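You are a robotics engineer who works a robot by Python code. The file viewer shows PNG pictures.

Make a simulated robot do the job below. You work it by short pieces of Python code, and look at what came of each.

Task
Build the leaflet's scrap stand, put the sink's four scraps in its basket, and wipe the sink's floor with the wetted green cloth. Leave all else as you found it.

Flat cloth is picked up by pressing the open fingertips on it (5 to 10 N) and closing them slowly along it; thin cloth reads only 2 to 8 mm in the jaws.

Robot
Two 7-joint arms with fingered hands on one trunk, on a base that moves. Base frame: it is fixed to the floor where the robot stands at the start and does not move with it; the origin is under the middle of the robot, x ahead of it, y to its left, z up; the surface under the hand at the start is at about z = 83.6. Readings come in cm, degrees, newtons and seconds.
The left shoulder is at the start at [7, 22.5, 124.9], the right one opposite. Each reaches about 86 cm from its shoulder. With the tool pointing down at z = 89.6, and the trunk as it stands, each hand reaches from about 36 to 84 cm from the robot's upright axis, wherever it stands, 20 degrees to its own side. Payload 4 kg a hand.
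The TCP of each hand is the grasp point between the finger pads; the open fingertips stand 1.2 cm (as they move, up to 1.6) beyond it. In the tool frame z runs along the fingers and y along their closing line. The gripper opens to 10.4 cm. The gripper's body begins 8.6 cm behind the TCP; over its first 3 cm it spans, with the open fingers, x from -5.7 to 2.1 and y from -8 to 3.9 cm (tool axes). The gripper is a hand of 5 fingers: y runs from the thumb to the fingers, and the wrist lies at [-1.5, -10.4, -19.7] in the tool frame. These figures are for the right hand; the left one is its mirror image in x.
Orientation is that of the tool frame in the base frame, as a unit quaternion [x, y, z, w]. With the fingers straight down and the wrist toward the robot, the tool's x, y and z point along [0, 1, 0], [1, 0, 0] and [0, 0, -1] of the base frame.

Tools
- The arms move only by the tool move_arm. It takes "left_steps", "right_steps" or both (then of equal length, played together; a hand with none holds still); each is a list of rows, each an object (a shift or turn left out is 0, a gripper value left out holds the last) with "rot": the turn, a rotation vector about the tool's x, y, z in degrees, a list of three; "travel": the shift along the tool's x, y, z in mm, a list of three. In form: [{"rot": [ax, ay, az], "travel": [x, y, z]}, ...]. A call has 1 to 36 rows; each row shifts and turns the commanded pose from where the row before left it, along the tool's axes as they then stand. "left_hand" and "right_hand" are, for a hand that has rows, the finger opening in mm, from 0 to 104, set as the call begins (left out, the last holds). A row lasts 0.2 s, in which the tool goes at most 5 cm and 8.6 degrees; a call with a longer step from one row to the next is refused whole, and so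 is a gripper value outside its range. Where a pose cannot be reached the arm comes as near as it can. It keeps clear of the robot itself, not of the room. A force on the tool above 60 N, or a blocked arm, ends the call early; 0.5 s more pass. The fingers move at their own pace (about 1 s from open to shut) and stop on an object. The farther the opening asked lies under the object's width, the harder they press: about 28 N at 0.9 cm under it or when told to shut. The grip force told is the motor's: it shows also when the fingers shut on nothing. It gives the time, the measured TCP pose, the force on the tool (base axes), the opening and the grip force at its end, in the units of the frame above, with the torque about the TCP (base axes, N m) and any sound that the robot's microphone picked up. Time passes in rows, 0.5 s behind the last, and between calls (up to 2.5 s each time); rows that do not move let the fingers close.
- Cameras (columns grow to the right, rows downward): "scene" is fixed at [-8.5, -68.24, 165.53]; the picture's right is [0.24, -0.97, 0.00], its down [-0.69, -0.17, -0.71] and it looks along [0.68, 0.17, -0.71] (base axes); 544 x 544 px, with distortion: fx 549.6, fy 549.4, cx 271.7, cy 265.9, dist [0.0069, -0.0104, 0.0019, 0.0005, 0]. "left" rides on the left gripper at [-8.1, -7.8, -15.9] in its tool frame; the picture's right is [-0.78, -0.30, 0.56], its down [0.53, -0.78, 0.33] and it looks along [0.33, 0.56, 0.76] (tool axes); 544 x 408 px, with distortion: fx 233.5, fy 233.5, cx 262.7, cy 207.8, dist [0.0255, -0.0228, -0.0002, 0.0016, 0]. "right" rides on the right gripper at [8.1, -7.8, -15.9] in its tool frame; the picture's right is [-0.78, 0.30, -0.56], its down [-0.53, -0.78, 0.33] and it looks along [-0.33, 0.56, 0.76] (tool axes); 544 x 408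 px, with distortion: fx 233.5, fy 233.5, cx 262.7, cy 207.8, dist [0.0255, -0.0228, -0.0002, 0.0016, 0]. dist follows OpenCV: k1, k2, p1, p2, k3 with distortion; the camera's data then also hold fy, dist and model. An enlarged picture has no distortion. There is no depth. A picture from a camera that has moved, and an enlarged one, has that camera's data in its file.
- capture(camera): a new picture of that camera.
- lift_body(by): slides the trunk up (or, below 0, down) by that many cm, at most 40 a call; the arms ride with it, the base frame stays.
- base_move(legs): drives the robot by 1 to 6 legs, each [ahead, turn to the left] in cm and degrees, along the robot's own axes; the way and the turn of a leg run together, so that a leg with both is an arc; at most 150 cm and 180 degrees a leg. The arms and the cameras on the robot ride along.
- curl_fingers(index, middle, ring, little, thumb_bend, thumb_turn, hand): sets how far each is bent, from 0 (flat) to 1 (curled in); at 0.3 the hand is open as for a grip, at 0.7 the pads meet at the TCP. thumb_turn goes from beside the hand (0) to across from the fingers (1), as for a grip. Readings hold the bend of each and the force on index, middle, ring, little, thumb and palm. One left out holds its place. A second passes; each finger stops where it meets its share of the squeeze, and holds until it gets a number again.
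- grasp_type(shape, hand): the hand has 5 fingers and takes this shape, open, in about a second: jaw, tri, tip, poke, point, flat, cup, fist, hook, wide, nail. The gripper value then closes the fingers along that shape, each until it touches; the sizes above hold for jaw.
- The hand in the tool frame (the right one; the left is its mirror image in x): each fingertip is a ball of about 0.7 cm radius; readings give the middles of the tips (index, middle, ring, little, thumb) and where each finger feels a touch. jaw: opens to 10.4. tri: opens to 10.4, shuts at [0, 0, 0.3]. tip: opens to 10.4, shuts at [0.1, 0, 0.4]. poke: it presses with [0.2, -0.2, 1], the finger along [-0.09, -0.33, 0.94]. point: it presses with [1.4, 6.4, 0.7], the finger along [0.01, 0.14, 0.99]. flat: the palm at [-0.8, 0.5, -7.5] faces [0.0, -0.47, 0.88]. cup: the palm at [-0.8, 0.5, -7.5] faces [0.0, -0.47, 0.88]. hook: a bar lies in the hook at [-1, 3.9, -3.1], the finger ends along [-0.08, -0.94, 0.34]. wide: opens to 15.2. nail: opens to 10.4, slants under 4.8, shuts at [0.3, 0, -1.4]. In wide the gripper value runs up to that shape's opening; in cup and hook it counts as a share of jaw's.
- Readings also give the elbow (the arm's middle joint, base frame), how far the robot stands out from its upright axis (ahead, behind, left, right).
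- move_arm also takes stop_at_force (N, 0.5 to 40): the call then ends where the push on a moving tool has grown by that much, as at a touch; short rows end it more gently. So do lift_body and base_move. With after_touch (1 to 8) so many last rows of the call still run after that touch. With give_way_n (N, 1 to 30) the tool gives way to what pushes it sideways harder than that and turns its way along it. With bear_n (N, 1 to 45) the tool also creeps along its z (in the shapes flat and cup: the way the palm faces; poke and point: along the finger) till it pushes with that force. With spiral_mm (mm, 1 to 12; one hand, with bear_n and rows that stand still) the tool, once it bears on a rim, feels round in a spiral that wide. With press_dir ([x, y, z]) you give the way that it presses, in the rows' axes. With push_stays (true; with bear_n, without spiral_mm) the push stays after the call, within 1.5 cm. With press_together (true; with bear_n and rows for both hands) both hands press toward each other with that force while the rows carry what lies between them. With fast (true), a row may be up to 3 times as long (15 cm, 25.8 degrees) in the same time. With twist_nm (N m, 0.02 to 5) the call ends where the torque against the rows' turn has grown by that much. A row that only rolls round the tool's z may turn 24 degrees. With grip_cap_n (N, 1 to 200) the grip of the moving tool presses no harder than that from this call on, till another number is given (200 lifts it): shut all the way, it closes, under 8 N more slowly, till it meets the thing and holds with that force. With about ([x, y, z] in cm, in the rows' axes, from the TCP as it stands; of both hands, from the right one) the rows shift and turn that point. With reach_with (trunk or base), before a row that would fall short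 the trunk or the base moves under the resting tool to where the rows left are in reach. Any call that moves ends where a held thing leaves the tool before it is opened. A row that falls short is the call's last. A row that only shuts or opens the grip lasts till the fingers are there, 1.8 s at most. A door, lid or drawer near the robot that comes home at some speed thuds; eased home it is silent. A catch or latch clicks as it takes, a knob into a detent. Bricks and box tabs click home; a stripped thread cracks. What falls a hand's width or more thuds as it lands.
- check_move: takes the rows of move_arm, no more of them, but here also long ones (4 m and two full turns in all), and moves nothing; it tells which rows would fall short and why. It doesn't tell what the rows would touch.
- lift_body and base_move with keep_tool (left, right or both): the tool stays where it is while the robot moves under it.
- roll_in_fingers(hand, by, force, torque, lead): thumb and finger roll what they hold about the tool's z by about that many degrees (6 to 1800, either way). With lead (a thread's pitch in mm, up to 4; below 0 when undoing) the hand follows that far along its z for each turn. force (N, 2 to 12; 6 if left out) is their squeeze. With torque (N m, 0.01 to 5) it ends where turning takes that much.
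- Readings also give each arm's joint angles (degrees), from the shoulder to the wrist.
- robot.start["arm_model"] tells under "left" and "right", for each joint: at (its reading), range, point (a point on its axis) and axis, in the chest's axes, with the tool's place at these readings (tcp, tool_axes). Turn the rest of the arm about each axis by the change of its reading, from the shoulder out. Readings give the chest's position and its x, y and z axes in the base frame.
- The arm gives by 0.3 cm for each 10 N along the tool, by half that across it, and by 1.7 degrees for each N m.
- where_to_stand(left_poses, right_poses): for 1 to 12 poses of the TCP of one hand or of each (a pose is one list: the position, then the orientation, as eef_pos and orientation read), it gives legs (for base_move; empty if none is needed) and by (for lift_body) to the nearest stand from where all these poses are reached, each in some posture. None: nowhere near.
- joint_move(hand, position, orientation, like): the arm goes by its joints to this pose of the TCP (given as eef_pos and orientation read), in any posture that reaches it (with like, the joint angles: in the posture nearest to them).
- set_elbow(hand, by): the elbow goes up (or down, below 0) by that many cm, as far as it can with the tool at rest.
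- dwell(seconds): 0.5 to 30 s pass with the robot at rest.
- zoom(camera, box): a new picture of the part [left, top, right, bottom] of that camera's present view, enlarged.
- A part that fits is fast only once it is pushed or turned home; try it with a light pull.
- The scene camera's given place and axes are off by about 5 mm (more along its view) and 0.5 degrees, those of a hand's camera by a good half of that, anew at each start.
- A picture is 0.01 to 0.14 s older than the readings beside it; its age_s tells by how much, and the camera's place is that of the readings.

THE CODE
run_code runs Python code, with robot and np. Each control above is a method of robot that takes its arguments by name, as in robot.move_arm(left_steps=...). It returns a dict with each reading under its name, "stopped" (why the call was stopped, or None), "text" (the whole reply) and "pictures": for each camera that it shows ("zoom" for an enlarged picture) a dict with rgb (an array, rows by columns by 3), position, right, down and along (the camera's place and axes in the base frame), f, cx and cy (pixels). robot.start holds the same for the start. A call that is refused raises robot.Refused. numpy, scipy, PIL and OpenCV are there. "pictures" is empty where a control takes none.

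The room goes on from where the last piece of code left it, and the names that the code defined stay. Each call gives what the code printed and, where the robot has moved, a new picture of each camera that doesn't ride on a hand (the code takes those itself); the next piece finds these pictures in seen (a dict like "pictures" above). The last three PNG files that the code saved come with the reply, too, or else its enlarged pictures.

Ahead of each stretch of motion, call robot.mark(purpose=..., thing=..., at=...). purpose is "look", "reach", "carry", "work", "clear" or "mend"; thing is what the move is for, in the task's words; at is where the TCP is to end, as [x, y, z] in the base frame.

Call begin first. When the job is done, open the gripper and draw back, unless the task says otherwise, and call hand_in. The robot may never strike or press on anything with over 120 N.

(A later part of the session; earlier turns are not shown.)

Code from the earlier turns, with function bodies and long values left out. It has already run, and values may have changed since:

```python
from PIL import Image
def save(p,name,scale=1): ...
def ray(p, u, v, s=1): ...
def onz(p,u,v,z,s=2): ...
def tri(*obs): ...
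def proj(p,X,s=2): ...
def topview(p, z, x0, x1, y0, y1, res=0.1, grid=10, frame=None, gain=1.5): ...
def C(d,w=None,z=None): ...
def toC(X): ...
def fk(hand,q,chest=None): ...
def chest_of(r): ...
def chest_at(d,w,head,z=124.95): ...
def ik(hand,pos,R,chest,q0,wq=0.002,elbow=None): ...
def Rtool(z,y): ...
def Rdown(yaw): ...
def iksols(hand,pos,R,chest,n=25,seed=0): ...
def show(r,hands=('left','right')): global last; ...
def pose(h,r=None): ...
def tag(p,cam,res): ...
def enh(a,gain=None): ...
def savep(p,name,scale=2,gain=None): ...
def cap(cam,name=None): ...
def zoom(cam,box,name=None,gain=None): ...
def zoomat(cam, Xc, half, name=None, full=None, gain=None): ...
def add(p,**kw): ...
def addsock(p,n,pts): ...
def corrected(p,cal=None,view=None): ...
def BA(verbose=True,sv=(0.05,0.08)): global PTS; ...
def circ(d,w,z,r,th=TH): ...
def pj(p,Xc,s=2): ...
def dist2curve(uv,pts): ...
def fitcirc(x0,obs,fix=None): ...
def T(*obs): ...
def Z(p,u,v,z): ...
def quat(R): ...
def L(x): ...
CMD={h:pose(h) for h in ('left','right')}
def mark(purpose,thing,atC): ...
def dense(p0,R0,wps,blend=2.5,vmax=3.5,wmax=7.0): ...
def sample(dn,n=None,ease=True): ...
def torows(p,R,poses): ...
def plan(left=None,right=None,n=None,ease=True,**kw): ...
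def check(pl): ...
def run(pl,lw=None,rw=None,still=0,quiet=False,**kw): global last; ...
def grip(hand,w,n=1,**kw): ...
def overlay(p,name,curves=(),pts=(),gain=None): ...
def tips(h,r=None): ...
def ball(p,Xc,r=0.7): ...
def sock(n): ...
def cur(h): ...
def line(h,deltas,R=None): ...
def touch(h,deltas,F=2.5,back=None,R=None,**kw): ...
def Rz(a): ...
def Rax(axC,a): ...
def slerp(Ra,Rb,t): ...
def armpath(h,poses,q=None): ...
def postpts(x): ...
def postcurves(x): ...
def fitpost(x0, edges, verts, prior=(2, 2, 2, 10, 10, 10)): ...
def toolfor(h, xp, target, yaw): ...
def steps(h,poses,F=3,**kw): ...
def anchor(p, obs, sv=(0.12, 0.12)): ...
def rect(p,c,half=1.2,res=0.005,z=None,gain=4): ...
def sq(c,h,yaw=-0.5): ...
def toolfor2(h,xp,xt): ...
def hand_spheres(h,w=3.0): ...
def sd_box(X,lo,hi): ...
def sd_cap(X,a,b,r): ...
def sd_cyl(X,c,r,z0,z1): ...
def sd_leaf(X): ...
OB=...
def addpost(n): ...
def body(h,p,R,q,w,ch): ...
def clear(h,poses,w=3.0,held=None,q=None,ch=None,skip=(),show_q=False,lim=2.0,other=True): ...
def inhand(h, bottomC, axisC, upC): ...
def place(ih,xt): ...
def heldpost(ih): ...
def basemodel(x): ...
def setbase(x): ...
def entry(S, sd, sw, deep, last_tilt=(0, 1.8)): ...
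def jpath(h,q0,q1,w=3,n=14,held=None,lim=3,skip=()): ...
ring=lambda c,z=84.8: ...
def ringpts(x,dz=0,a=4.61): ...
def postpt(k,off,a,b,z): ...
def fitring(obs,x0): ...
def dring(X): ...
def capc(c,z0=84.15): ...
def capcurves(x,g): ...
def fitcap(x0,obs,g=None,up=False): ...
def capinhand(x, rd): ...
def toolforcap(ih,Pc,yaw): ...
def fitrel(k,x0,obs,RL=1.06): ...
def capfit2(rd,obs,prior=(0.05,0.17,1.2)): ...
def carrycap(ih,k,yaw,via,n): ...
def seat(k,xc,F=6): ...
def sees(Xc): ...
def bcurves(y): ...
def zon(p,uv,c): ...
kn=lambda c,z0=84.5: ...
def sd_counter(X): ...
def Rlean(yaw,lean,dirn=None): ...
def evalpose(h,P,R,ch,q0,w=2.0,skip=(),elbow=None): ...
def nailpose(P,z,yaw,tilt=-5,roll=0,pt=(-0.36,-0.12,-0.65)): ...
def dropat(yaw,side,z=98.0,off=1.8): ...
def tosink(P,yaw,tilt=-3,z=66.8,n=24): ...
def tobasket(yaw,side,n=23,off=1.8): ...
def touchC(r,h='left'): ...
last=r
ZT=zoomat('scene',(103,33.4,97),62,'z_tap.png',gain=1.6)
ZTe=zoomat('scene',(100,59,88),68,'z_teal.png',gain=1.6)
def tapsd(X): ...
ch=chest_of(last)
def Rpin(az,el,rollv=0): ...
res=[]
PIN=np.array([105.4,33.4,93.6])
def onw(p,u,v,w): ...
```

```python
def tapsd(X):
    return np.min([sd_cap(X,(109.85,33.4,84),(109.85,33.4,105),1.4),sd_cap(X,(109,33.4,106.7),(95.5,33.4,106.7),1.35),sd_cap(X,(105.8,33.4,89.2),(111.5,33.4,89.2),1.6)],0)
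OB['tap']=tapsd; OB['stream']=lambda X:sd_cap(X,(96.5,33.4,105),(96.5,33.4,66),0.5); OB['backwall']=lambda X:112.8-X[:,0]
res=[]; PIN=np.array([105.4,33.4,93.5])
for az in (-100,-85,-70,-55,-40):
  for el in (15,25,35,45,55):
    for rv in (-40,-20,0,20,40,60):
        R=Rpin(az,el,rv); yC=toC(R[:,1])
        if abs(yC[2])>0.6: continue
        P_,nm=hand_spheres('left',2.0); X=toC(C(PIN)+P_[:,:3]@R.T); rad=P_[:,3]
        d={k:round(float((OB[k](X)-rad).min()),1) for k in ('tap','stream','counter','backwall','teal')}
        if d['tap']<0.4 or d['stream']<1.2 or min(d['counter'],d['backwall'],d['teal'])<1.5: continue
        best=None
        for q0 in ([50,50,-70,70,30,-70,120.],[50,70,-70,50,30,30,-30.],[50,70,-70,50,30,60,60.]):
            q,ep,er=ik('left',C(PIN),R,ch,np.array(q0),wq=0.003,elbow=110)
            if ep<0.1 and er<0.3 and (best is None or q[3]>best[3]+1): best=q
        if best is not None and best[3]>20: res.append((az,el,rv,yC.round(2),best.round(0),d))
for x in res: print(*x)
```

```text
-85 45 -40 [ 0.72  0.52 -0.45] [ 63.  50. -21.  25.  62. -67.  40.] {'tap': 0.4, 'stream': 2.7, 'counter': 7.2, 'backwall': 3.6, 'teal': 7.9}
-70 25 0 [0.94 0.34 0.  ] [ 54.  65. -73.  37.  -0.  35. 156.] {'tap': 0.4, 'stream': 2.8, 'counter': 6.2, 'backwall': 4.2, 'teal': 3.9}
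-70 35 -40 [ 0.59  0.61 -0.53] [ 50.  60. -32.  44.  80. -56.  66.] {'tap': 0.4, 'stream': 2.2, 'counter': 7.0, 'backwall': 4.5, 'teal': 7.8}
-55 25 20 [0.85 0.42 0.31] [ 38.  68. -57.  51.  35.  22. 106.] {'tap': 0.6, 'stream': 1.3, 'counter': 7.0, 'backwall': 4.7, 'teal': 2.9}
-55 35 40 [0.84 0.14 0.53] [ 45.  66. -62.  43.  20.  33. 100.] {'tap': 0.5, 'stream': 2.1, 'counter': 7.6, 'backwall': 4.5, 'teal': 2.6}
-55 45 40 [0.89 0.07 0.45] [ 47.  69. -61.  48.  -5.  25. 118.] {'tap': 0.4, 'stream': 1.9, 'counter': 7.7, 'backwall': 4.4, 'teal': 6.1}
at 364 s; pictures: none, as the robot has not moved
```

```python
PIN=np.array([105.4,33.4,93.3]); RP=Rpin(-68,25,0); zP=toC(RP[:,2]); PRE=PIN-7*zP; print(PRE)
p0,R0=CMD['left']; s_=toC(p0)
pl=plan(left=[((s_[0]+0.3,s_[1]+1.5,99.8),R0),((s_[0]+2.5,s_[1]+11,101),slerp(R0,RP,0.08)),((82,22,100),slerp(R0,RP,0.4)),((90,39,98.5),slerp(R0,RP,0.75)),((98.5,42,97.5),slerp(R0,RP,0.95)),(PRE,RP)],n=26)
check(pl); q=clear('left',pl['left'],w=2.4,show_q=2,lim=3,skip=('stream',))
print(max(np.linalg.norm(x['rot']) for x in torows(*CMD['left'],pl['left'])),max(np.linalg.norm(x['travel']) for x in torows(*CMD['left'],pl['left'])))
clear('left',[(C(PRE),RP)],w=10.4,q=q,lim=4,skip=('stream',))
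clear('left',[(C(PIN-t*zP),RP) for t in (6,4,2,1,0)],w=2.0,q=q,lim=3,show_q=2)
```

```text
[103.02  39.28  96.26]
every row is in reach
left fingertips at the last pose, as now bent (base frame): [[103.1, -44.5, 96.9], [102.2, -40.3, 97.2], [102.7, -38.8, 96.2], [103.0, -37.8, 95.4], [99.4, -42.9, 97.0]]
0 [ 72.3 -11.8  98.1] [ 70.  33. -71. 115.  42. -94.  72.] 0.0 0.0 elb [ 68.  24. 111.]
2 [ 73.3  -7.2 100.2] [ 70.  41. -67. 121.  45. -93.  71.] 0.0 0.0 elb [ 68.  29. 112.]
4 [ 74.7  -1.6 100.9] [ 67.  54. -63. 127.  48. -86.  70.] 0.0 0.0 elb [ 65.  36. 113.]
6 [ 76.4   3.9 100.8] [ 63.  67. -60. 129.  51. -74.  69.] 0.0 0.0 elb [ 61.  42. 114.]
8 [ 78.1   9.5 100.5] [ 58.  81. -60. 129.  55. -59.  68.] 0.0 0.0 elb [ 56.  47. 117.]
10 [ 79.8  15.  100.3] [ 56.  92. -62. 125.  61. -44.  65.] 0.0 0.0 elb [ 51.  50. 121.]
12 [ 81.6  20.5 100.1] [ 54. 100. -66. 120.  72. -29.  56.] 0.0 0.0 elb [ 48.  51. 123.]
14 [83.8 25.9 99.7] [ 55. 104. -73. 111.  95. -19.  37.] 0.0 0.1 elb [ 46.  52. 124.]
16 [86.3 31.1 99.2] [ 71. 104. -89. 100. 126. -19.   8.] 0.0 0.1 elb [ 45.  52. 122.]
18 [88.8 36.3 98.7] [  85.  102. -104.   87.  150.  -24.  -13.] 0.0 0.1 elb [ 46.  52. 120.]
20 [92.7 39.9 98.2] [ 109.   98. -128.   73.  164.  -30.  -21.] 0.0 0.2 elb [ 48.  51. 118.]
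22 [98.1 41.6 97.5] [ 128.   93. -147.   68.  164.  -25.  -10.] 2.0 6.3 elb [ 51.  50. 118.]
24 [102.4  39.6  96.4] [ 36.  72. -43.  43. 161. -38. -15.] 0.0 0.0 elb [ 57.  45. 112.]
25 [103.   39.3  96.3] [ 38.  71. -44.  41. 160. -38. -14.] 0.0 0.0 elb [ 57.  45. 111.]
clearances<3: {('sieve', 'tip'): (-0.4, 0), ('sieve', 'thumb'): (1.5, 0), ('postFR', 'tip'): (2.1, 0), ('postFR', 'fing'): (2.5, 0), ('ring', 'tip'): (1.4, 0), ('ring', 'fing'): (1.7, 0), ('basket', 'tip'): (-0.2, 0), ('basket', 'fing'): (1.3, 0), ('basket', 'thumb'): (1.5, 0), ('postFL', 'tip'): (2.4, 2), ('teal', 'little'): (3.0, 23), ('teal', 'palm'): (2.7, 25)}
5.037841990347481 29.053949662022102
clearances<4: {('backwall', 'tip'): (3.2, 0), ('teal', 'little'): (3.7, 0), ('teal', 'palm'): (2.7, 0)}
0 [103.4  38.4  95.8] [ 38.  70. -44.  41. 159. -37. -14.] 0.0 0.0 elb [ 58.  44. 111.]
2 [104.7  35.1  94.1] [ 40.  66. -46.  41. 157. -34. -14.] 0.0 0.0 elb [ 59.  43. 110.]
4 [105.4  33.4  93.3] [ 42.  64. -46.  40. 156. -32. -14.] 0.0 0.0 elb [ 59.  42. 109.]
clearances<3: {('teal', 'palm'): (2.9, 0), ('tap', 'tip'): (0.4, 4), ('tap', 'fing'): (0.5, 4), ('stream', 'thumb'): (2.5, 4)}
at 364 s; pictures: scene
```

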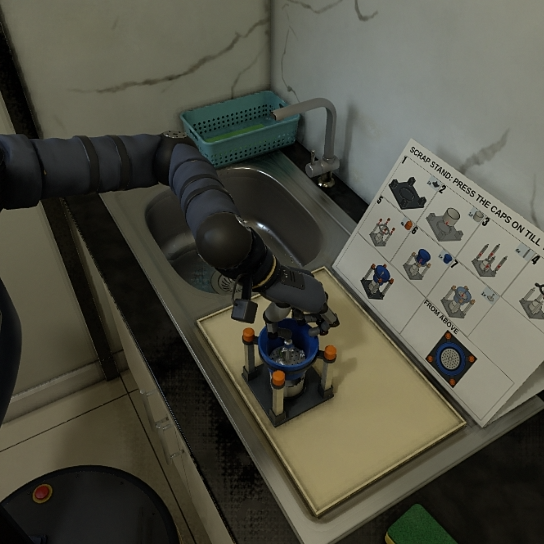

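```python
qn=np.array(last['left_joint angles'])
for az in (-80,-70,-60):
  for el in (25,35):
    for rv in (-25,-15,-8):
        R=Rpin(az,el,rv); yC=toC(R[:,1])
        P_,nm=hand_spheres('left',2.0); X=toC(C(PIN)+P_[:,:3]@R.T); rad=P_[:,3]
        d={k:round(float((OB[k](X)-rad).min()),1) for k in ('tap','stream','teal')}
        q,ep,er=ik('left',C(PIN),R,ch,np.array([50,60,-50,44,110,-45,30.]),wq=0.003,elbow=108)
        print(az,el,rv,yC.round(2),q.round(0),round(ep,1),d)
```

```text
-80 25 -25 [ 0.86  0.33 -0.38] [ 60.  52. -32.  14. 109. -59.  13.] 0.0 {'tap': 0.2, 'stream': 3.8, 'teal': 5.4}
-80 25 -15 [ 0.93  0.28 -0.23] [ 60.  52. -33.   9. 119. -58.  -2.] 0.1 {'tap': 0.1, 'stream': 3.6, 'teal': 4.4}
-80 25 -8 [ 0.97  0.23 -0.13] [ 59.  51. -32.   8. 125. -59. -12.] 0.3 {'tap': -0.0, 'stream': 3.6, 'teal': 3.6}
-80 35 -25 [ 0.85  0.4  -0.35] [ 54.  55. -27.  29.  93. -56.  26.] 0.0 {'tap': 0.2, 'stream': 3.2, 'teal': 6.7}
-80 35 -15 [ 0.93  0.31 -0.21] [ 52.  55. -27.  27. 102. -54.  11.] 0.0 {'tap': -0.0, 'stream': 3.3, 'teal': 6.5}
-80 35 -8 [ 0.96  0.25 -0.11] [ 53.  54. -26.  23. 108. -54.  -2.] 0.0 {'tap': -0.1, 'stream': 3.4, 'teal': 6.0}
-70 25 -25 [ 0.79  0.48 -0.38] [ 41.  62. -31.  43. 108. -41.  39.] 0.0 {'tap': 0.3, 'stream': 2.6, 'teal': 6.2}
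-70 25 -15 [ 0.87  0.43 -0.23] [ 39.  62. -31.  42. 120. -37.  21.] 0.0 {'tap': 0.3, 'stream': 2.6, 'teal': 5.4}
-70 25 -8 [ 0.91  0.39 -0.13] [ 39.  61. -31.  40. 129. -37.   7.] 0.0 {'tap': 0.3, 'stream': 2.6, 'teal': 4.6}
-70 35 -25 [ 0.77  0.54 -0.35] [ 43.  61. -29.  47.  88. -45.  50.] 0.0 {'tap': 0.4, 'stream': 2.1, 'teal': 7.2}
-70 35 -15 [ 0.86  0.47 -0.21] [ 40.  62. -30.  47.  99. -39.  35.] 0.0 {'tap': 0.3, 'stream': 2.1, 'teal': 6.9}
-70 35 -8 [ 0.9   0.41 -0.11] [ 39.  62. -30.  46. 108. -37.  21.] 0.0 {'tap': 0.3, 'stream': 2.2, 'teal': 6.7}
-60 25 -25 [ 0.7   0.61 -0.38] [ 33.  65. -30.  56.  92. -30.  66.] 0.0 {'tap': 0.3, 'stream': 1.3, 'teal': 6.9}
-60 25 -15 [ 0.78  0.58 -0.23] [ 31.  66. -31.  56. 104. -23.  49.] 0.0 {'tap': 0.4, 'stream': 1.2, 'teal': 6.7}
-60 25 -8 [ 0.83  0.55 -0.13] [ 30.  66. -31.  55. 117. -20.  30.] 0.0 {'tap': 0.4, 'stream': 1.2, 'teal': 6.1}
-60 35 -25 [ 0.66  0.66 -0.35] [ 36.  64. -28.  58.  74. -41.  75.] 0.0 {'tap': 0.5, 'stream': 1.0, 'teal': 7.9}
-60 35 -15 [ 0.76  0.61 -0.21] [ 33.  65. -28.  59.  80. -32.  64.] 0.0 {'tap': 0.4, 'stream': 0.9, 'teal': 7.5}
-60 35 -8 [ 0.82  0.56 -0.11] [ 32.  66. -29.  58.  87. -27.  52.] 0.0 {'tap': 0.4, 'stream': 0.9, 'teal': 7.3}
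at 364 s; pictures: none, as the robot has not moved
```

```python
PIN=np.array([105.4,33.4,93.1]); RP=Rpin(-70,34,-12); zP=toC(RP[:,2]); PRE=PIN-6.5*zP; print(PRE,toC(RP[:,0]),toC(RP[:,1]),zP)
p0,R0=CMD['left']; s_=toC(p0)
pl=plan(left=[((s_[0]+0.3,s_[1]+1.5,99.8),R0),((s_[0]+2.5,s_[1]+11,101),slerp(R0,RP,0.05)),((82,22,99.5),slerp(R0,RP,0.3)),((90,38,98),slerp(R0,RP,0.62)),((98.5,41,97.5),slerp(R0,RP,0.92)),(PRE,RP)],n=24)
check(pl); q=clear('left',pl['left'],w=2.4,show_q=2,lim=3.5,skip=('stream','sieve','ring','basket'))
print(max(np.linalg.norm(x['rot']) for x in torows(*CMD['left'],pl['left'])),max(np.linalg.norm(x['travel']) for x in torows(*CMD['left'],pl['left'])))
clear('left',[(C(PRE),RP)],w=10.4,q=q,lim=4,skip=('stream',))
clear('left',[(C(PIN-t*zP),RP) for t in (6,4,2,1,0,-0.3)],w=2.0,q=q,lim=3,show_q=2)
```

```text
[103.56  38.46  96.73] [-0.38  0.44 -0.81] [ 0.88  0.44 -0.17] [ 0.28 -0.78 -0.56]
every row is in reach
left fingertips at the last pose, as now bent (base frame): [[102.9, -45.5, 97.2], [101.9, -41.6, 98.5], [102.1, -39.8, 97.8], [102.3, -38.7, 97.3], [99.2, -44.2, 98.0]]
0 [ 72.3 -11.7  98.2] [ 70.  33. -71. 115.  42. -94.  72.] 0.0 0.0 elb [ 68.  24. 111.]
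2 [ 73.5  -6.5 100.3] [ 70.  43. -67. 122.  46. -93.  70.] 0.0 0.0 elb [ 68.  29. 112.]
4 [ 75.1  -0.2 100.9] [ 67.  56. -63. 126.  50. -86.  68.] 0.0 0.0 elb [ 65.  37. 113.]
6 [ 77.    6.  100.5] [ 63.  70. -60. 128.  54. -75.  66.] 0.0 0.0 elb [ 60.  43. 115.]
8 [ 79.   12.2 100.1] [ 60.  83. -60. 126.  59. -61.  62.] 0.0 0.0 elb [ 55.  48. 118.]
10 [80.9 18.4 99.7] [ 57.  93. -63. 121.  67. -47.  56.] 0.0 0.0 elb [ 51.  50. 121.]
12 [83.2 24.5 99.3] [ 56. 100. -67. 113.  80. -36.  46.] 0.0 0.0 elb [ 48.  51. 123.]
14 [86.2 30.3 98.7] [ 58. 101. -72. 102.  99. -29.  31.] 0.0 0.1 elb [ 47.  52. 123.]
16 [89.1 36.1 98.2] [ 62. 100. -79.  88. 121. -29.  13.] 0.0 0.1 elb [ 48.  52. 122.]
18 [93.2 39.1 97.8] [ 64.  94. -82.  75. 136. -31.   7.] 0.0 0.0 elb [ 50.  51. 121.]
20 [97.9 40.7 97.5] [ 64.  86. -82.  60. 146. -32.   7.] 0.0 0.0 elb [ 54.  49. 119.]
22 [102.8  38.8  96.8] [ 66.  77. -82.  49. 147. -33.  12.] 0.0 0.0 elb [ 58.  46. 116.]
23 [103.6  38.5  96.7] [ 66.  75. -82.  47. 147. -33.  13.] 0.0 0.0 elb [ 59.  45. 116.]
clearances<3.5: {('postFR', 'tip'): (2.2, 0), ('postFR', 'fing'): (2.6, 0), ('postFL', 'tip'): (2.5, 2)}
6.5199054761277475 32.600332536611056
clearances<4: {('backwall', 'tip'): (2.8, 0), ('backwall', 'fing'): (3.9, 0)}
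0 [103.7  38.1  96.5] [ 66.  75. -82.  47. 147. -33.  13.] 0.0 0.0 elb [ 59.  45. 116.]
2 [104.8  35.   94.2] [ 65.  71. -82.  46. 147. -29.  13.] 0.0 0.0 elb [ 60.  44. 115.]
4 [105.4  33.4  93.1] [ 64.  69. -83.  46. 147. -27.  13.] 0.0 0.0 elb [ 61.  43. 114.]
5 [105.5  33.2  92.9] [ 64.  69. -83.  46. 147. -27.  13.] 0.0 0.0 elb [ 61.  43. 114.]
clearances<3: {('tap', 'tip'): (0.2, 5), ('tap', 'fing'): (0.2, 5), ('stream', 'thumb'): (2.0, 5), ('tap', 'cam'): (2.8, 5)}
at 364 s; pictures: scene
```

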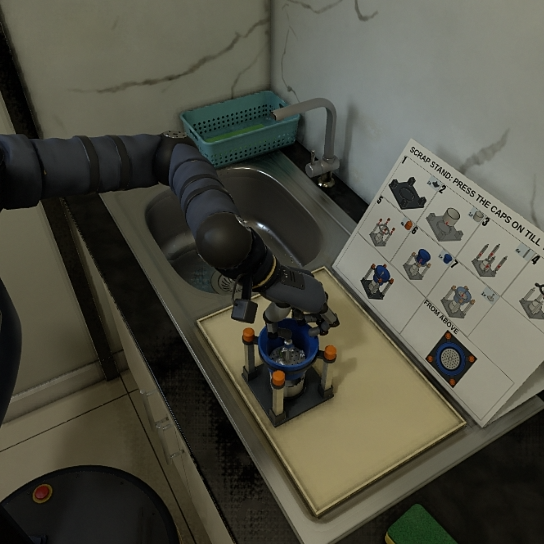

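```python
mark('reach','tap',tuple(PIN))
r=run(pl)
r=robot.grasp_type(shape='tri',hand='left'); last=r; show(r,('left',))
p=cap('left','L82.png'); L82=p
ZP=zoomat('left',(105.6,33.4,92.3),45,'z_pin.png',full=p,gain=1.6)
clear('left',[pose('left')],w=10.4,lim=5)
```

```text
t 369.1 stopped None base [17.27, -12.79, -69.4] chest [17.11, -13.06, 120.13]
left C [103.55  38.79  96.47] y [ 0.88  0.44 -0.18] z [ 0.28 -0.78 -0.55] F [-0.71  0.14 -0.1 ] T [-0.03 -0.03  0.02] w 2.4 g 0.1 ff [0.0, 0.0, 0.1, 0.1, 0.1, 0.0]
   q [62.9, 75.1, -77.7, 46.1, 146.2, -33.7, 12.2] elbow [ 58.52  45.01 115.4 ]
   >> left joints allow a turn about the tool's z of: [30.0, -50.0]
   err [-0.01  0.33 -0.26] [-0.38  0.13  0.06] rows 24
t 370.0 stopped None base [17.28, -12.79, -69.4] chest [17.12, -13.06, 120.13]
left C [103.53  38.81  96.48] y [ 0.88  0.45 -0.18] z [ 0.29 -0.78 -0.55] F [ 0.49 -0.07  0.2 ] T [ 0.03 -0.01  0.01] w 9.54 g 0.1 ff [0.0, 0.0, 0.1, 0.0, 0.1, 0.0]
   q [62.8, 75.2, -77.7, 46.3, 146.2, -33.6, 12.2] elbow [ 58.44  45.38 115.62]
clearances<5: {('backwall', 'tip'): (2.8, 0), ('backwall', 'fing'): (3.9, 0), ('teal', 'little'): (4.5, 0), ('teal', 'palm'): (4.4, 0), ('stream', 'tip'): (1.8, 0), ('stream', 'thumb'): (2.6, 0)}
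at 371 s; pictures: scene, L82.png, z_pin.png
```

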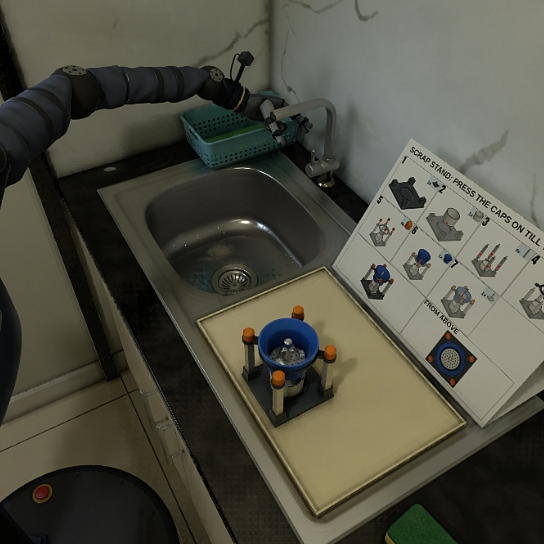

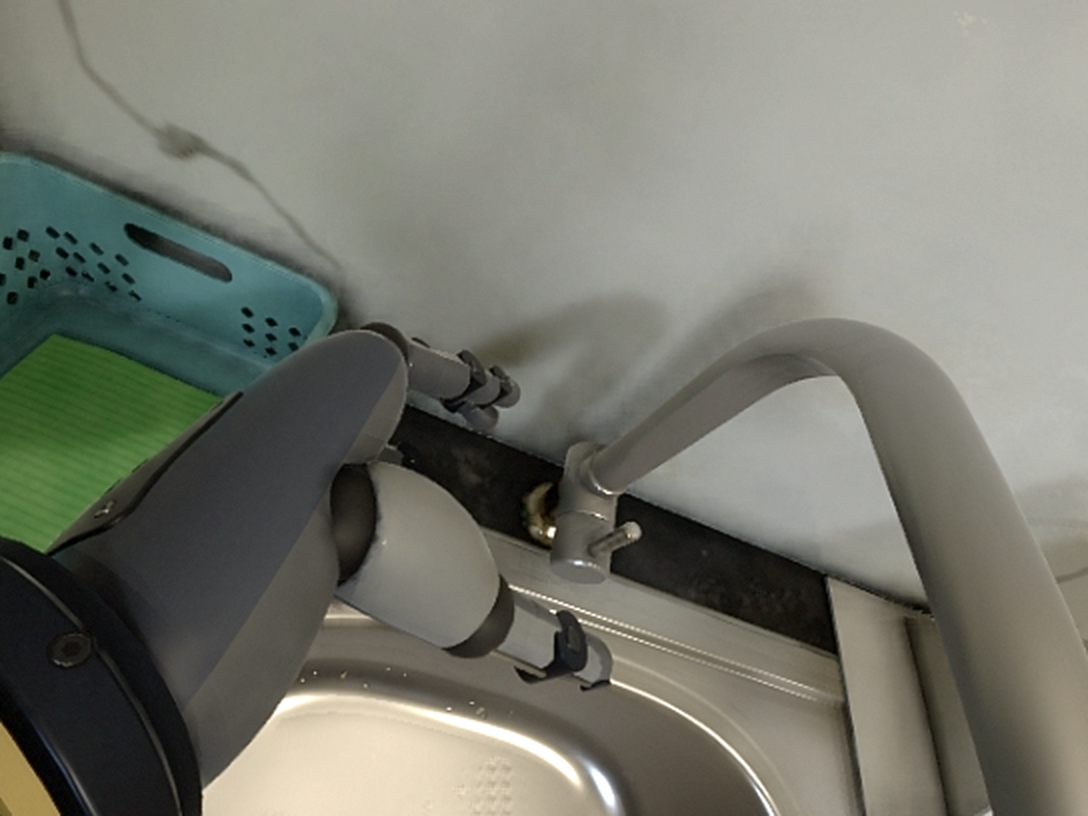

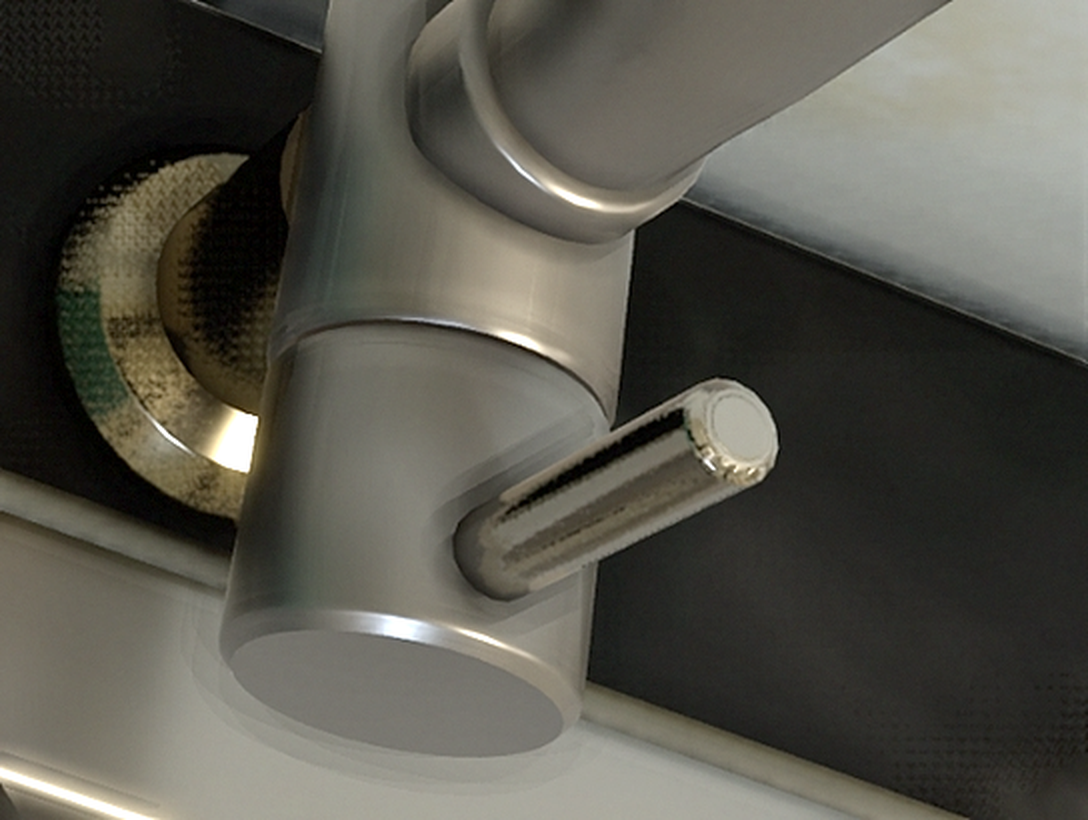

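```python
print('top',T((ZP,742,424),(ZT,634,582)))
print('base',T((ZP,502,550),(ZT,626,700)))
print('face',T((ZP,396,693),(ZT,596,762)))
print('cloth corner',T((L82,53,334),(ZTe,722,472)))
for k,(u,v) in {'pin top':(742,424)}.items(): print([Z(ZP,u,v,z).round(2) for z in (94.3,94.6,94.9)])
for z in (84.5,85,85.5): print(z,[Z(L82,u,v,z).round(1) for u,v in [(53,334),(222,396),(0,377)]],[Z(ZTe,u,v,z).round(1) for u,v in [(722,472),(272,600),(752,492)]])
print(r['left_fingertips'])
```

```text
top (array([105.07,  33.04,  94.86]), [0.04, 0.04])
base (array([105.07,  33.06,  91.15]), [0.06, 0.06])
face (array([104.2 ,  33.07,  89.44]), [0.08, 0.08])
cloth corner (array([109.27,  64.47,  84.33]), [0.04, 0.04])
[array([105.32,  32.72,  94.3 ]), array([105.16,  32.9 ,  94.6 ]), array([105.01,  33.09,  94.9 ])]
84.5 [array([109.2,  64.4,  84.5]), array([109.2,  55.2,  84.5]), array([105.8,  64.7,  84.5])] [array([109.2,  64.2,  84.5]), array([92. , 64.7, 84.5]), array([109.4,  62.5,  84.5])]
85 [array([108.9,  64. ,  85. ]), array([108.9,  55. ,  85. ]), array([105.6,  64.3,  85. ])] [array([108.8,  63.5,  85. ]), array([91.7, 64. , 85. ]), array([109. ,  61.8,  85. ])]
85.5 [array([108.7,  63.6,  85.5]), array([108.7,  54.8,  85.5]), array([105.4,  63.9,  85.5])] [array([108.3,  62.8,  85.5]), array([91.4, 63.3, 85.5]), array([108.6,  61.1,  85.5])]
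[[-0.68, 5.64, 0.38], [0.94, 5.48, 0.39], [2.49, -0.73, -5.49], [3.54, -0.84, -6.2], [-0.06, -5.73, 0.2]]
at 371 s; pictures: none, as the robot has not moved
```

```python
def tapsd(X):
    return np.min([sd_cap(X,(109.5,33.05,84),(109.5,33.05,105),1.4),sd_cap(X,(109,33.05,106.9),(95.2,33.05,106.9),1.35),sd_cap(X,(105.5,33.05,89.4),(111.2,33.05,89.4),1.6)],0)
OB['tap']=tapsd; OB['stream']=lambda X:sd_cap(X,(96.2,33.05,105),(96.2,33.05,66),0.5); OB['backwall']=lambda X:112.5-X[:,0]
G=np.array([105.08,32.6,93.4])
pl=plan(left=[(G-3*zP-0.1*toC(RP[:,1]),RP),(G,RP)],n=8)
clear('left',pl['left'],w=1.8,lim=3)
r=steps('left',pl['left'],F=4,lw=18)
print(touchC(r),tips('left')[[0,1,4]])
p=cap('left','L83.png')
zl=zoomat('left',(105.1,33.0,93.3),45,'z_pin.png',full=p,gain=1.6)
zs=zoomat('scene',(105.4,33.4,93.3),30,'z_pinS.png',gain=1.6)
```

```text
clearances<3: {('tap', 'tip'): (0.4, 7), ('tap', 'fing'): (0.2, 7), ('stream', 'thumb'): (1.8, 7), ('tap', 'cam'): (2.8, 7)}
t 375.9 stopped None base [17.28, -12.79, -69.4] chest [17.11, -13.06, 120.13]
left C [105.03  33.04  92.97] y [ 0.88  0.44 -0.17] z [ 0.29 -0.78 -0.56] F [ 0.14 -0.71  0.4 ] T [ 0.03 -0.01  0.  ] w 1.8 g 0.0 ff [0.1, 0.0, 0.0, 0.0, 0.0, 0.0]
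   q [61.2, 70.3, -78.6, 49.1, 143.0, -25.8, 16.5] elbow [ 60.22  43.46 114.2 ]
   >> left joints allow a turn about the tool's z of: [40.0, -60.0]
   cmd [105.03  33.04  92.97]
[] [[106.9   33.06  93.24]
 [106.18  33.85  91.78]
 [103.61  32.02  93.07]]
at 376 s; pictures: scene, L83.png, z_pin.png, z_pinS.png
```

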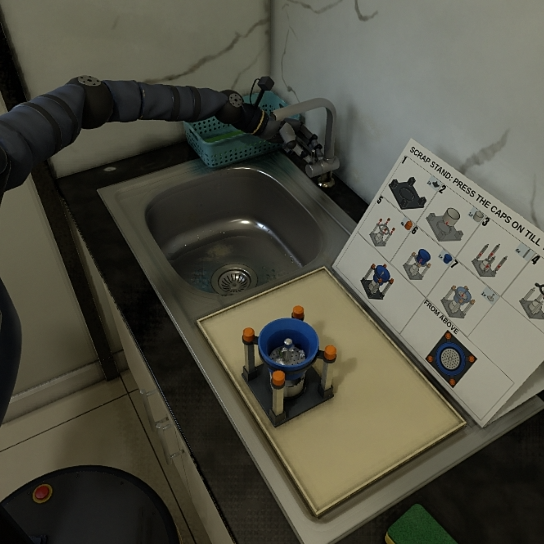

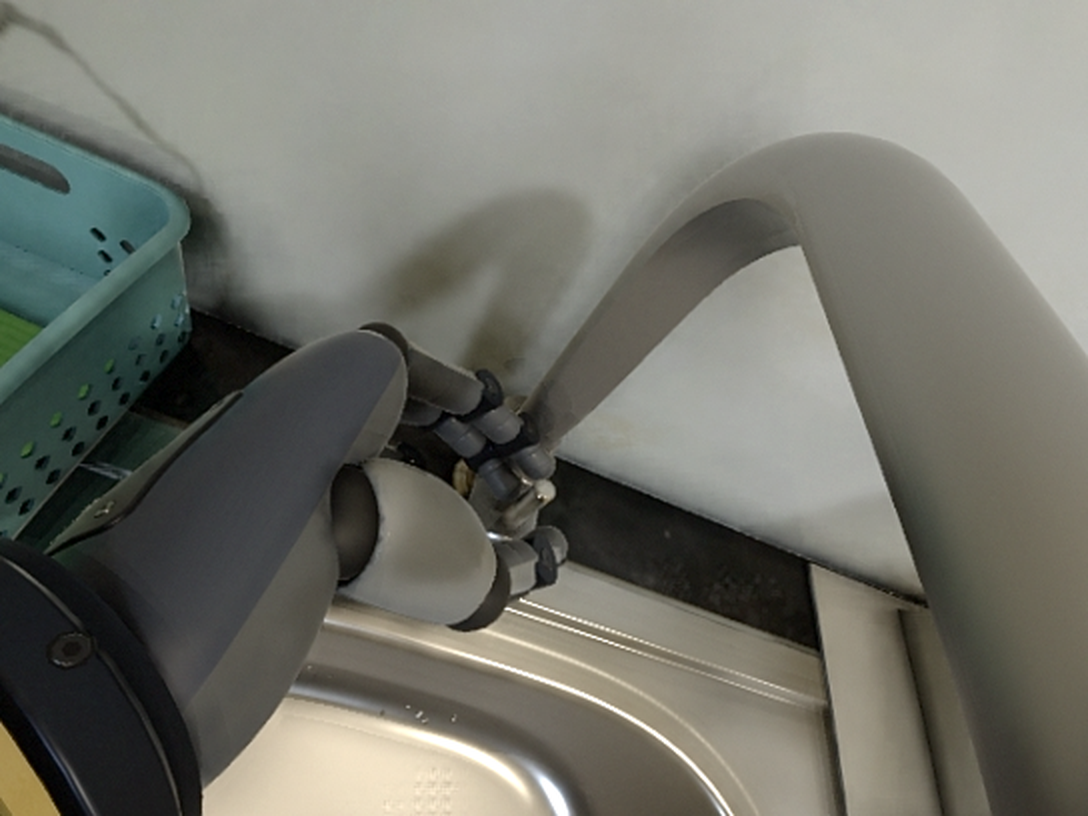

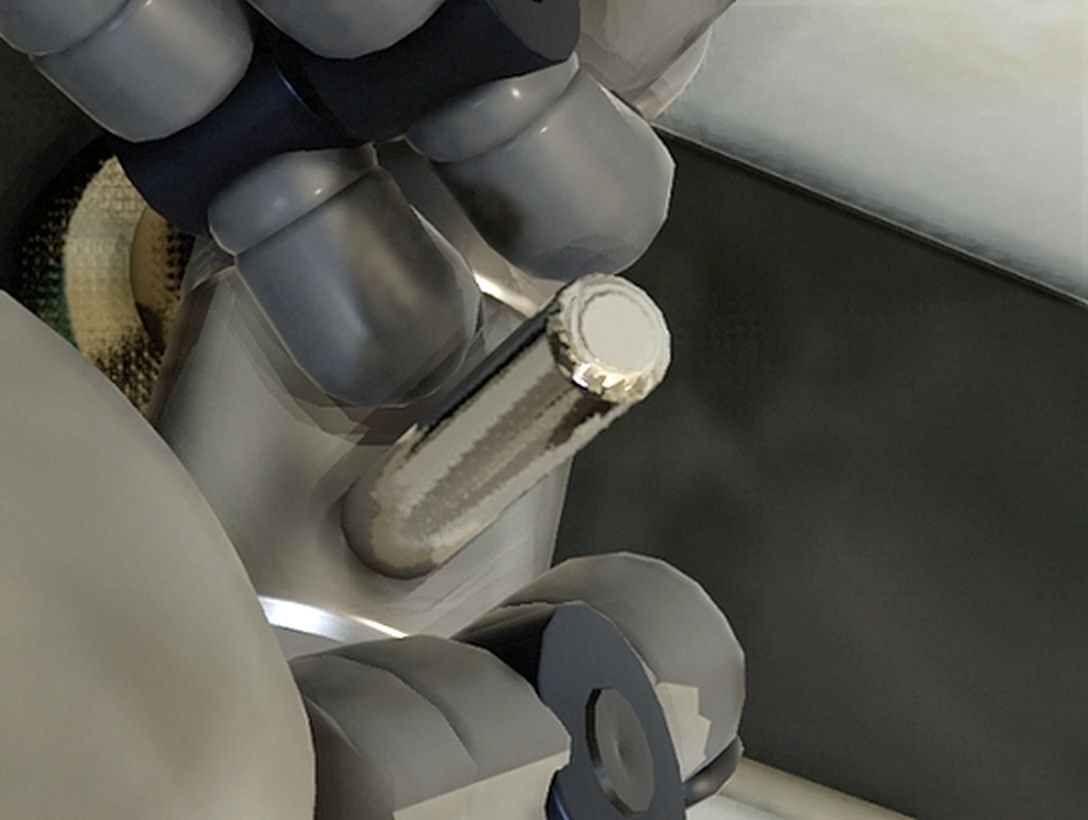

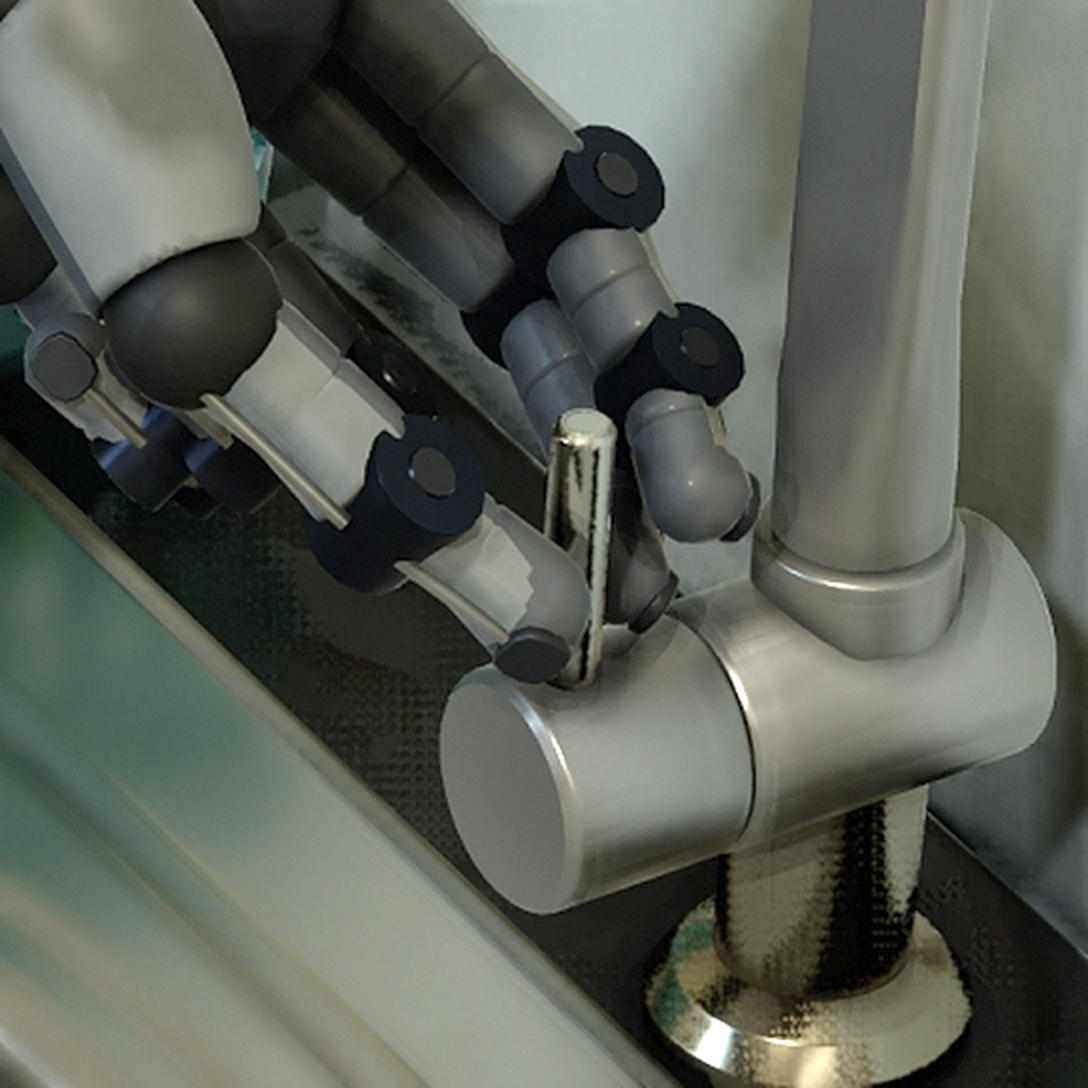

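```python
mark('work','tap',(104.0,33.0,93.3))
r=run(line('left',[(0,0,0.25),(0,0,0.2),(0,0,0),(0,0,0),(0,0,0)]),lw=0,grip_cap_n=9)
print(touchC(r),tips('left')[[0,1,4]])
r=touch('left',[(-0.25,0,0)]*4,F=5)
print(touchC(r)); print([l for l in r['text'].split('\n') if 'sound' in l or 'heard' in l])
zs=zoomat('scene',(103,33.4,96),48,'z_pinS.png',gain=1.6)
```

```text
t 377.3 stopped None base [17.28, -12.79, -69.5] chest [17.09, -13.09, 120.13]
left C [105.05  32.84  93.63] y [ 0.88  0.44 -0.18] z [ 0.28 -0.78 -0.55] F [ 0.49 -2.19  0.1 ] T [ 0.04 -0.03  0.03] w 0.41 g 8.8 ff [2.7, 3.0, 0.1, 0.1, 5.8, 0.1]
   q [62.1, 70.6, -79.0, 49.7, 141.9, -25.9, 17.7] elbow [ 60.15  43.16 114.13]
   >> left_touch: [[-0.56, 0.33, -0.3], [0.96, 0.66, 0.34], -, -, [-0.05, -0.27, 0.01]]
   >> left joints allow a turn about the tool's z of: [40.0, -60.0]
   err [ 0.02 -0.21  0.21] [-0.1   0.01 -0.02] rows 5
[[105.47, 32.97, 94.19], [105.36, 33.28, 92.54], None, None, [104.83, 32.69, 93.71]] [[105.88  32.48  94.02]
 [105.78  33.53  92.55]
 [104.47  32.27  93.57]]
t 378.4 stopped stopped in row 3 (left hand): the force on the tool changed by as much as was asked; the commanded pose now lies on the row's line, as far along as the tool got base [17.28, -12.79, -69.4] chest [17.06, -13.09, 120.08]
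left C [105.02  32.84  93.67] y [ 0.88  0.45 -0.18] z [ 0.29 -0.78 -0.55] F [ 3.54 -0.42 -0.8 ] T [ 0.04 -0.02  0.  ] w 0.22 g 9.0 ff [3.8, 5.5, 0.1, 0.0, 7.0, 0.0]
   q [62.0, 71.0, -79.0, 50.5, 141.5, -25.5, 18.3] elbow [ 60.01  43.98 114.4 ]
   >> left_touch: [[-0.68, 0.35, -0.39], [0.96, 0.71, 0.39], -, -, [0.01, -0.31, 0.03]]
   >> left joints allow a turn about the tool's z of: [40.0, -60.0]
   >> stopped in row 3 (left hand): the force on the tool changed by as much as was asked; the commanded pose now lies on the row's line, as far along as the tool got
   cmd [105.02  33.04  93.42]
[[105.48, 33.0, 94.38], [105.39, 33.27, 92.55], None, None, [104.75, 32.68, 93.7]]
[]
at 378 s; pictures: scene, z_pinS.png
```

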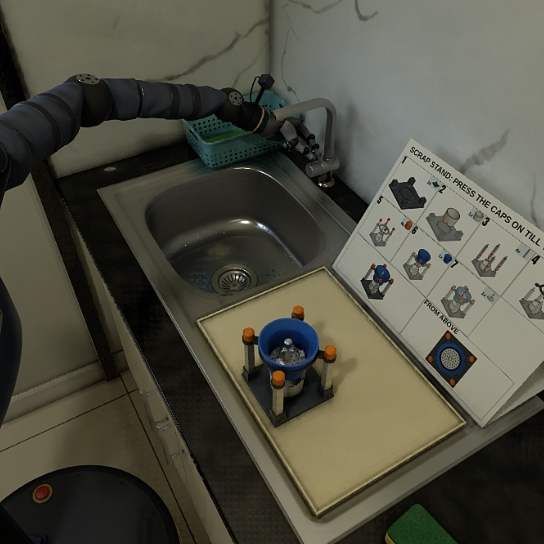

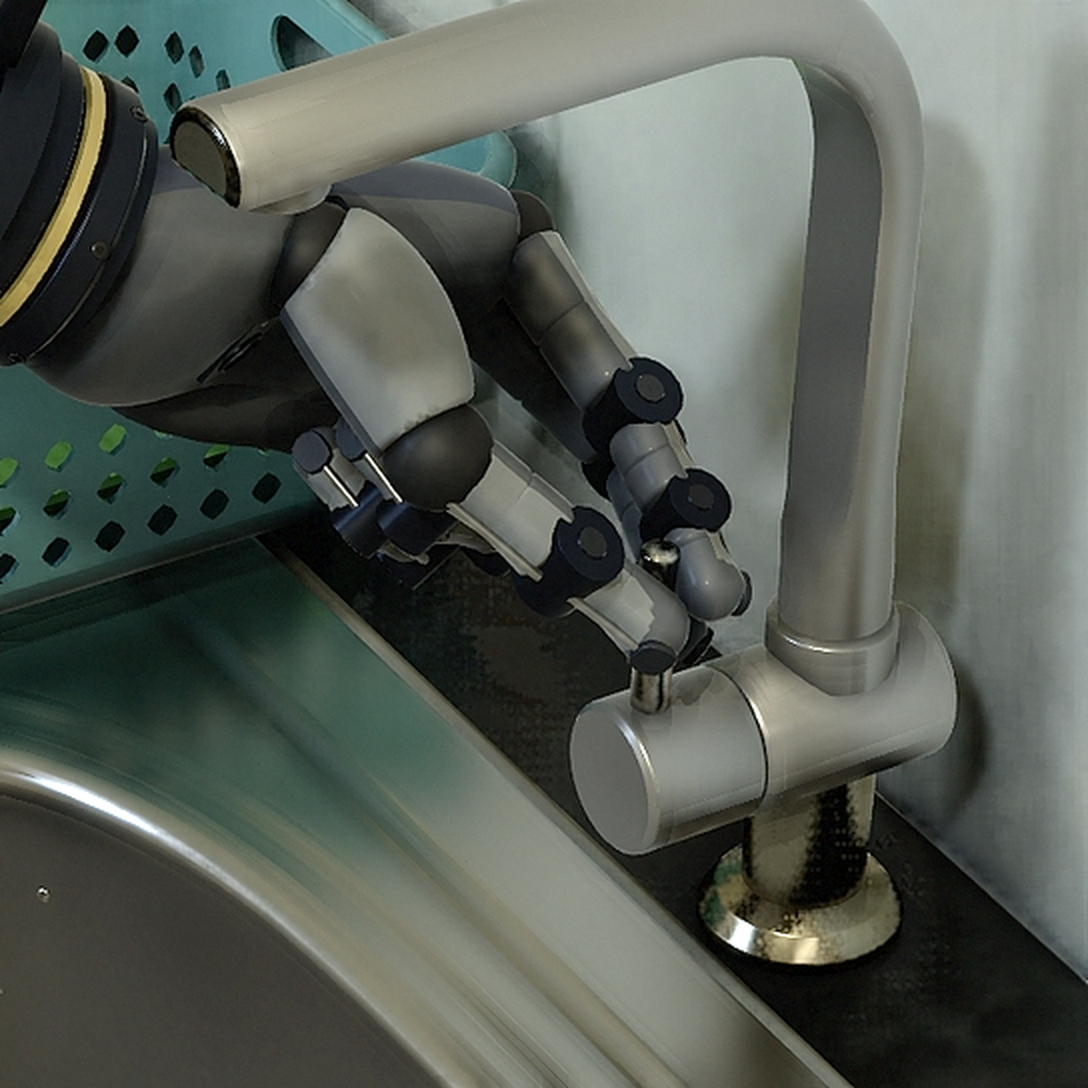

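```python
mark('work','tap',(105.1,34.2,93.5))
r=touch('left',[(0.1,0.2,0)]+[(0,0.25,-0.02)]*4,F=5)
print(touchC(r))
zs=zoomat('scene',(103,33.4,96),48,'z_pinS.png',gain=1.6)
p=cap('left'); zl=zoomat('left',(105.1,33.0,93.3),45,'z_pin.png',full=p,gain=1.6)
```

```text
t 379.7 stopped stopped in row 4 (left hand): the force on the tool changed by as much as was asked; the commanded pose now lies on the row's line, as far along as the tool got base [17.28, -12.79, -69.4] chest [17.09, -13.08, 119.99]
left C [105.07  32.87  93.67] y [ 0.88  0.45 -0.17] z [ 0.29 -0.78 -0.55] F [ 2.62 -2.76  0.1 ] T [ 0.05 -0.02 -0.05] w 0.18 g 9.1 ff [4.0, 4.6, 0.1, 0.0, 7.2, 0.0]
   q [61.7, 70.6, -78.4, 49.7, 141.6, -26.0, 17.8] elbow [ 59.78  43.5  114.48]
   >> left_touch: [[-0.53, 0.23, -0.35], [0.89, 0.53, 0.43], -, -, [0.04, -0.41, -0.01]]
   >> left joints allow a turn about the tool's z of: [40.0, -60.0]
   >> stopped in row 4 (left hand): the force on the tool changed by as much as was asked; the commanded pose now lies on the row's line, as far along as the tool got
   cmd [105.02  33.04  93.42]
[[105.37, 33.02, 94.26], [105.32, 33.16, 92.61], None, None, [104.69, 32.72, 93.71]]
at 380 s; pictures: scene, z_pinS.png, z_pin.png
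```

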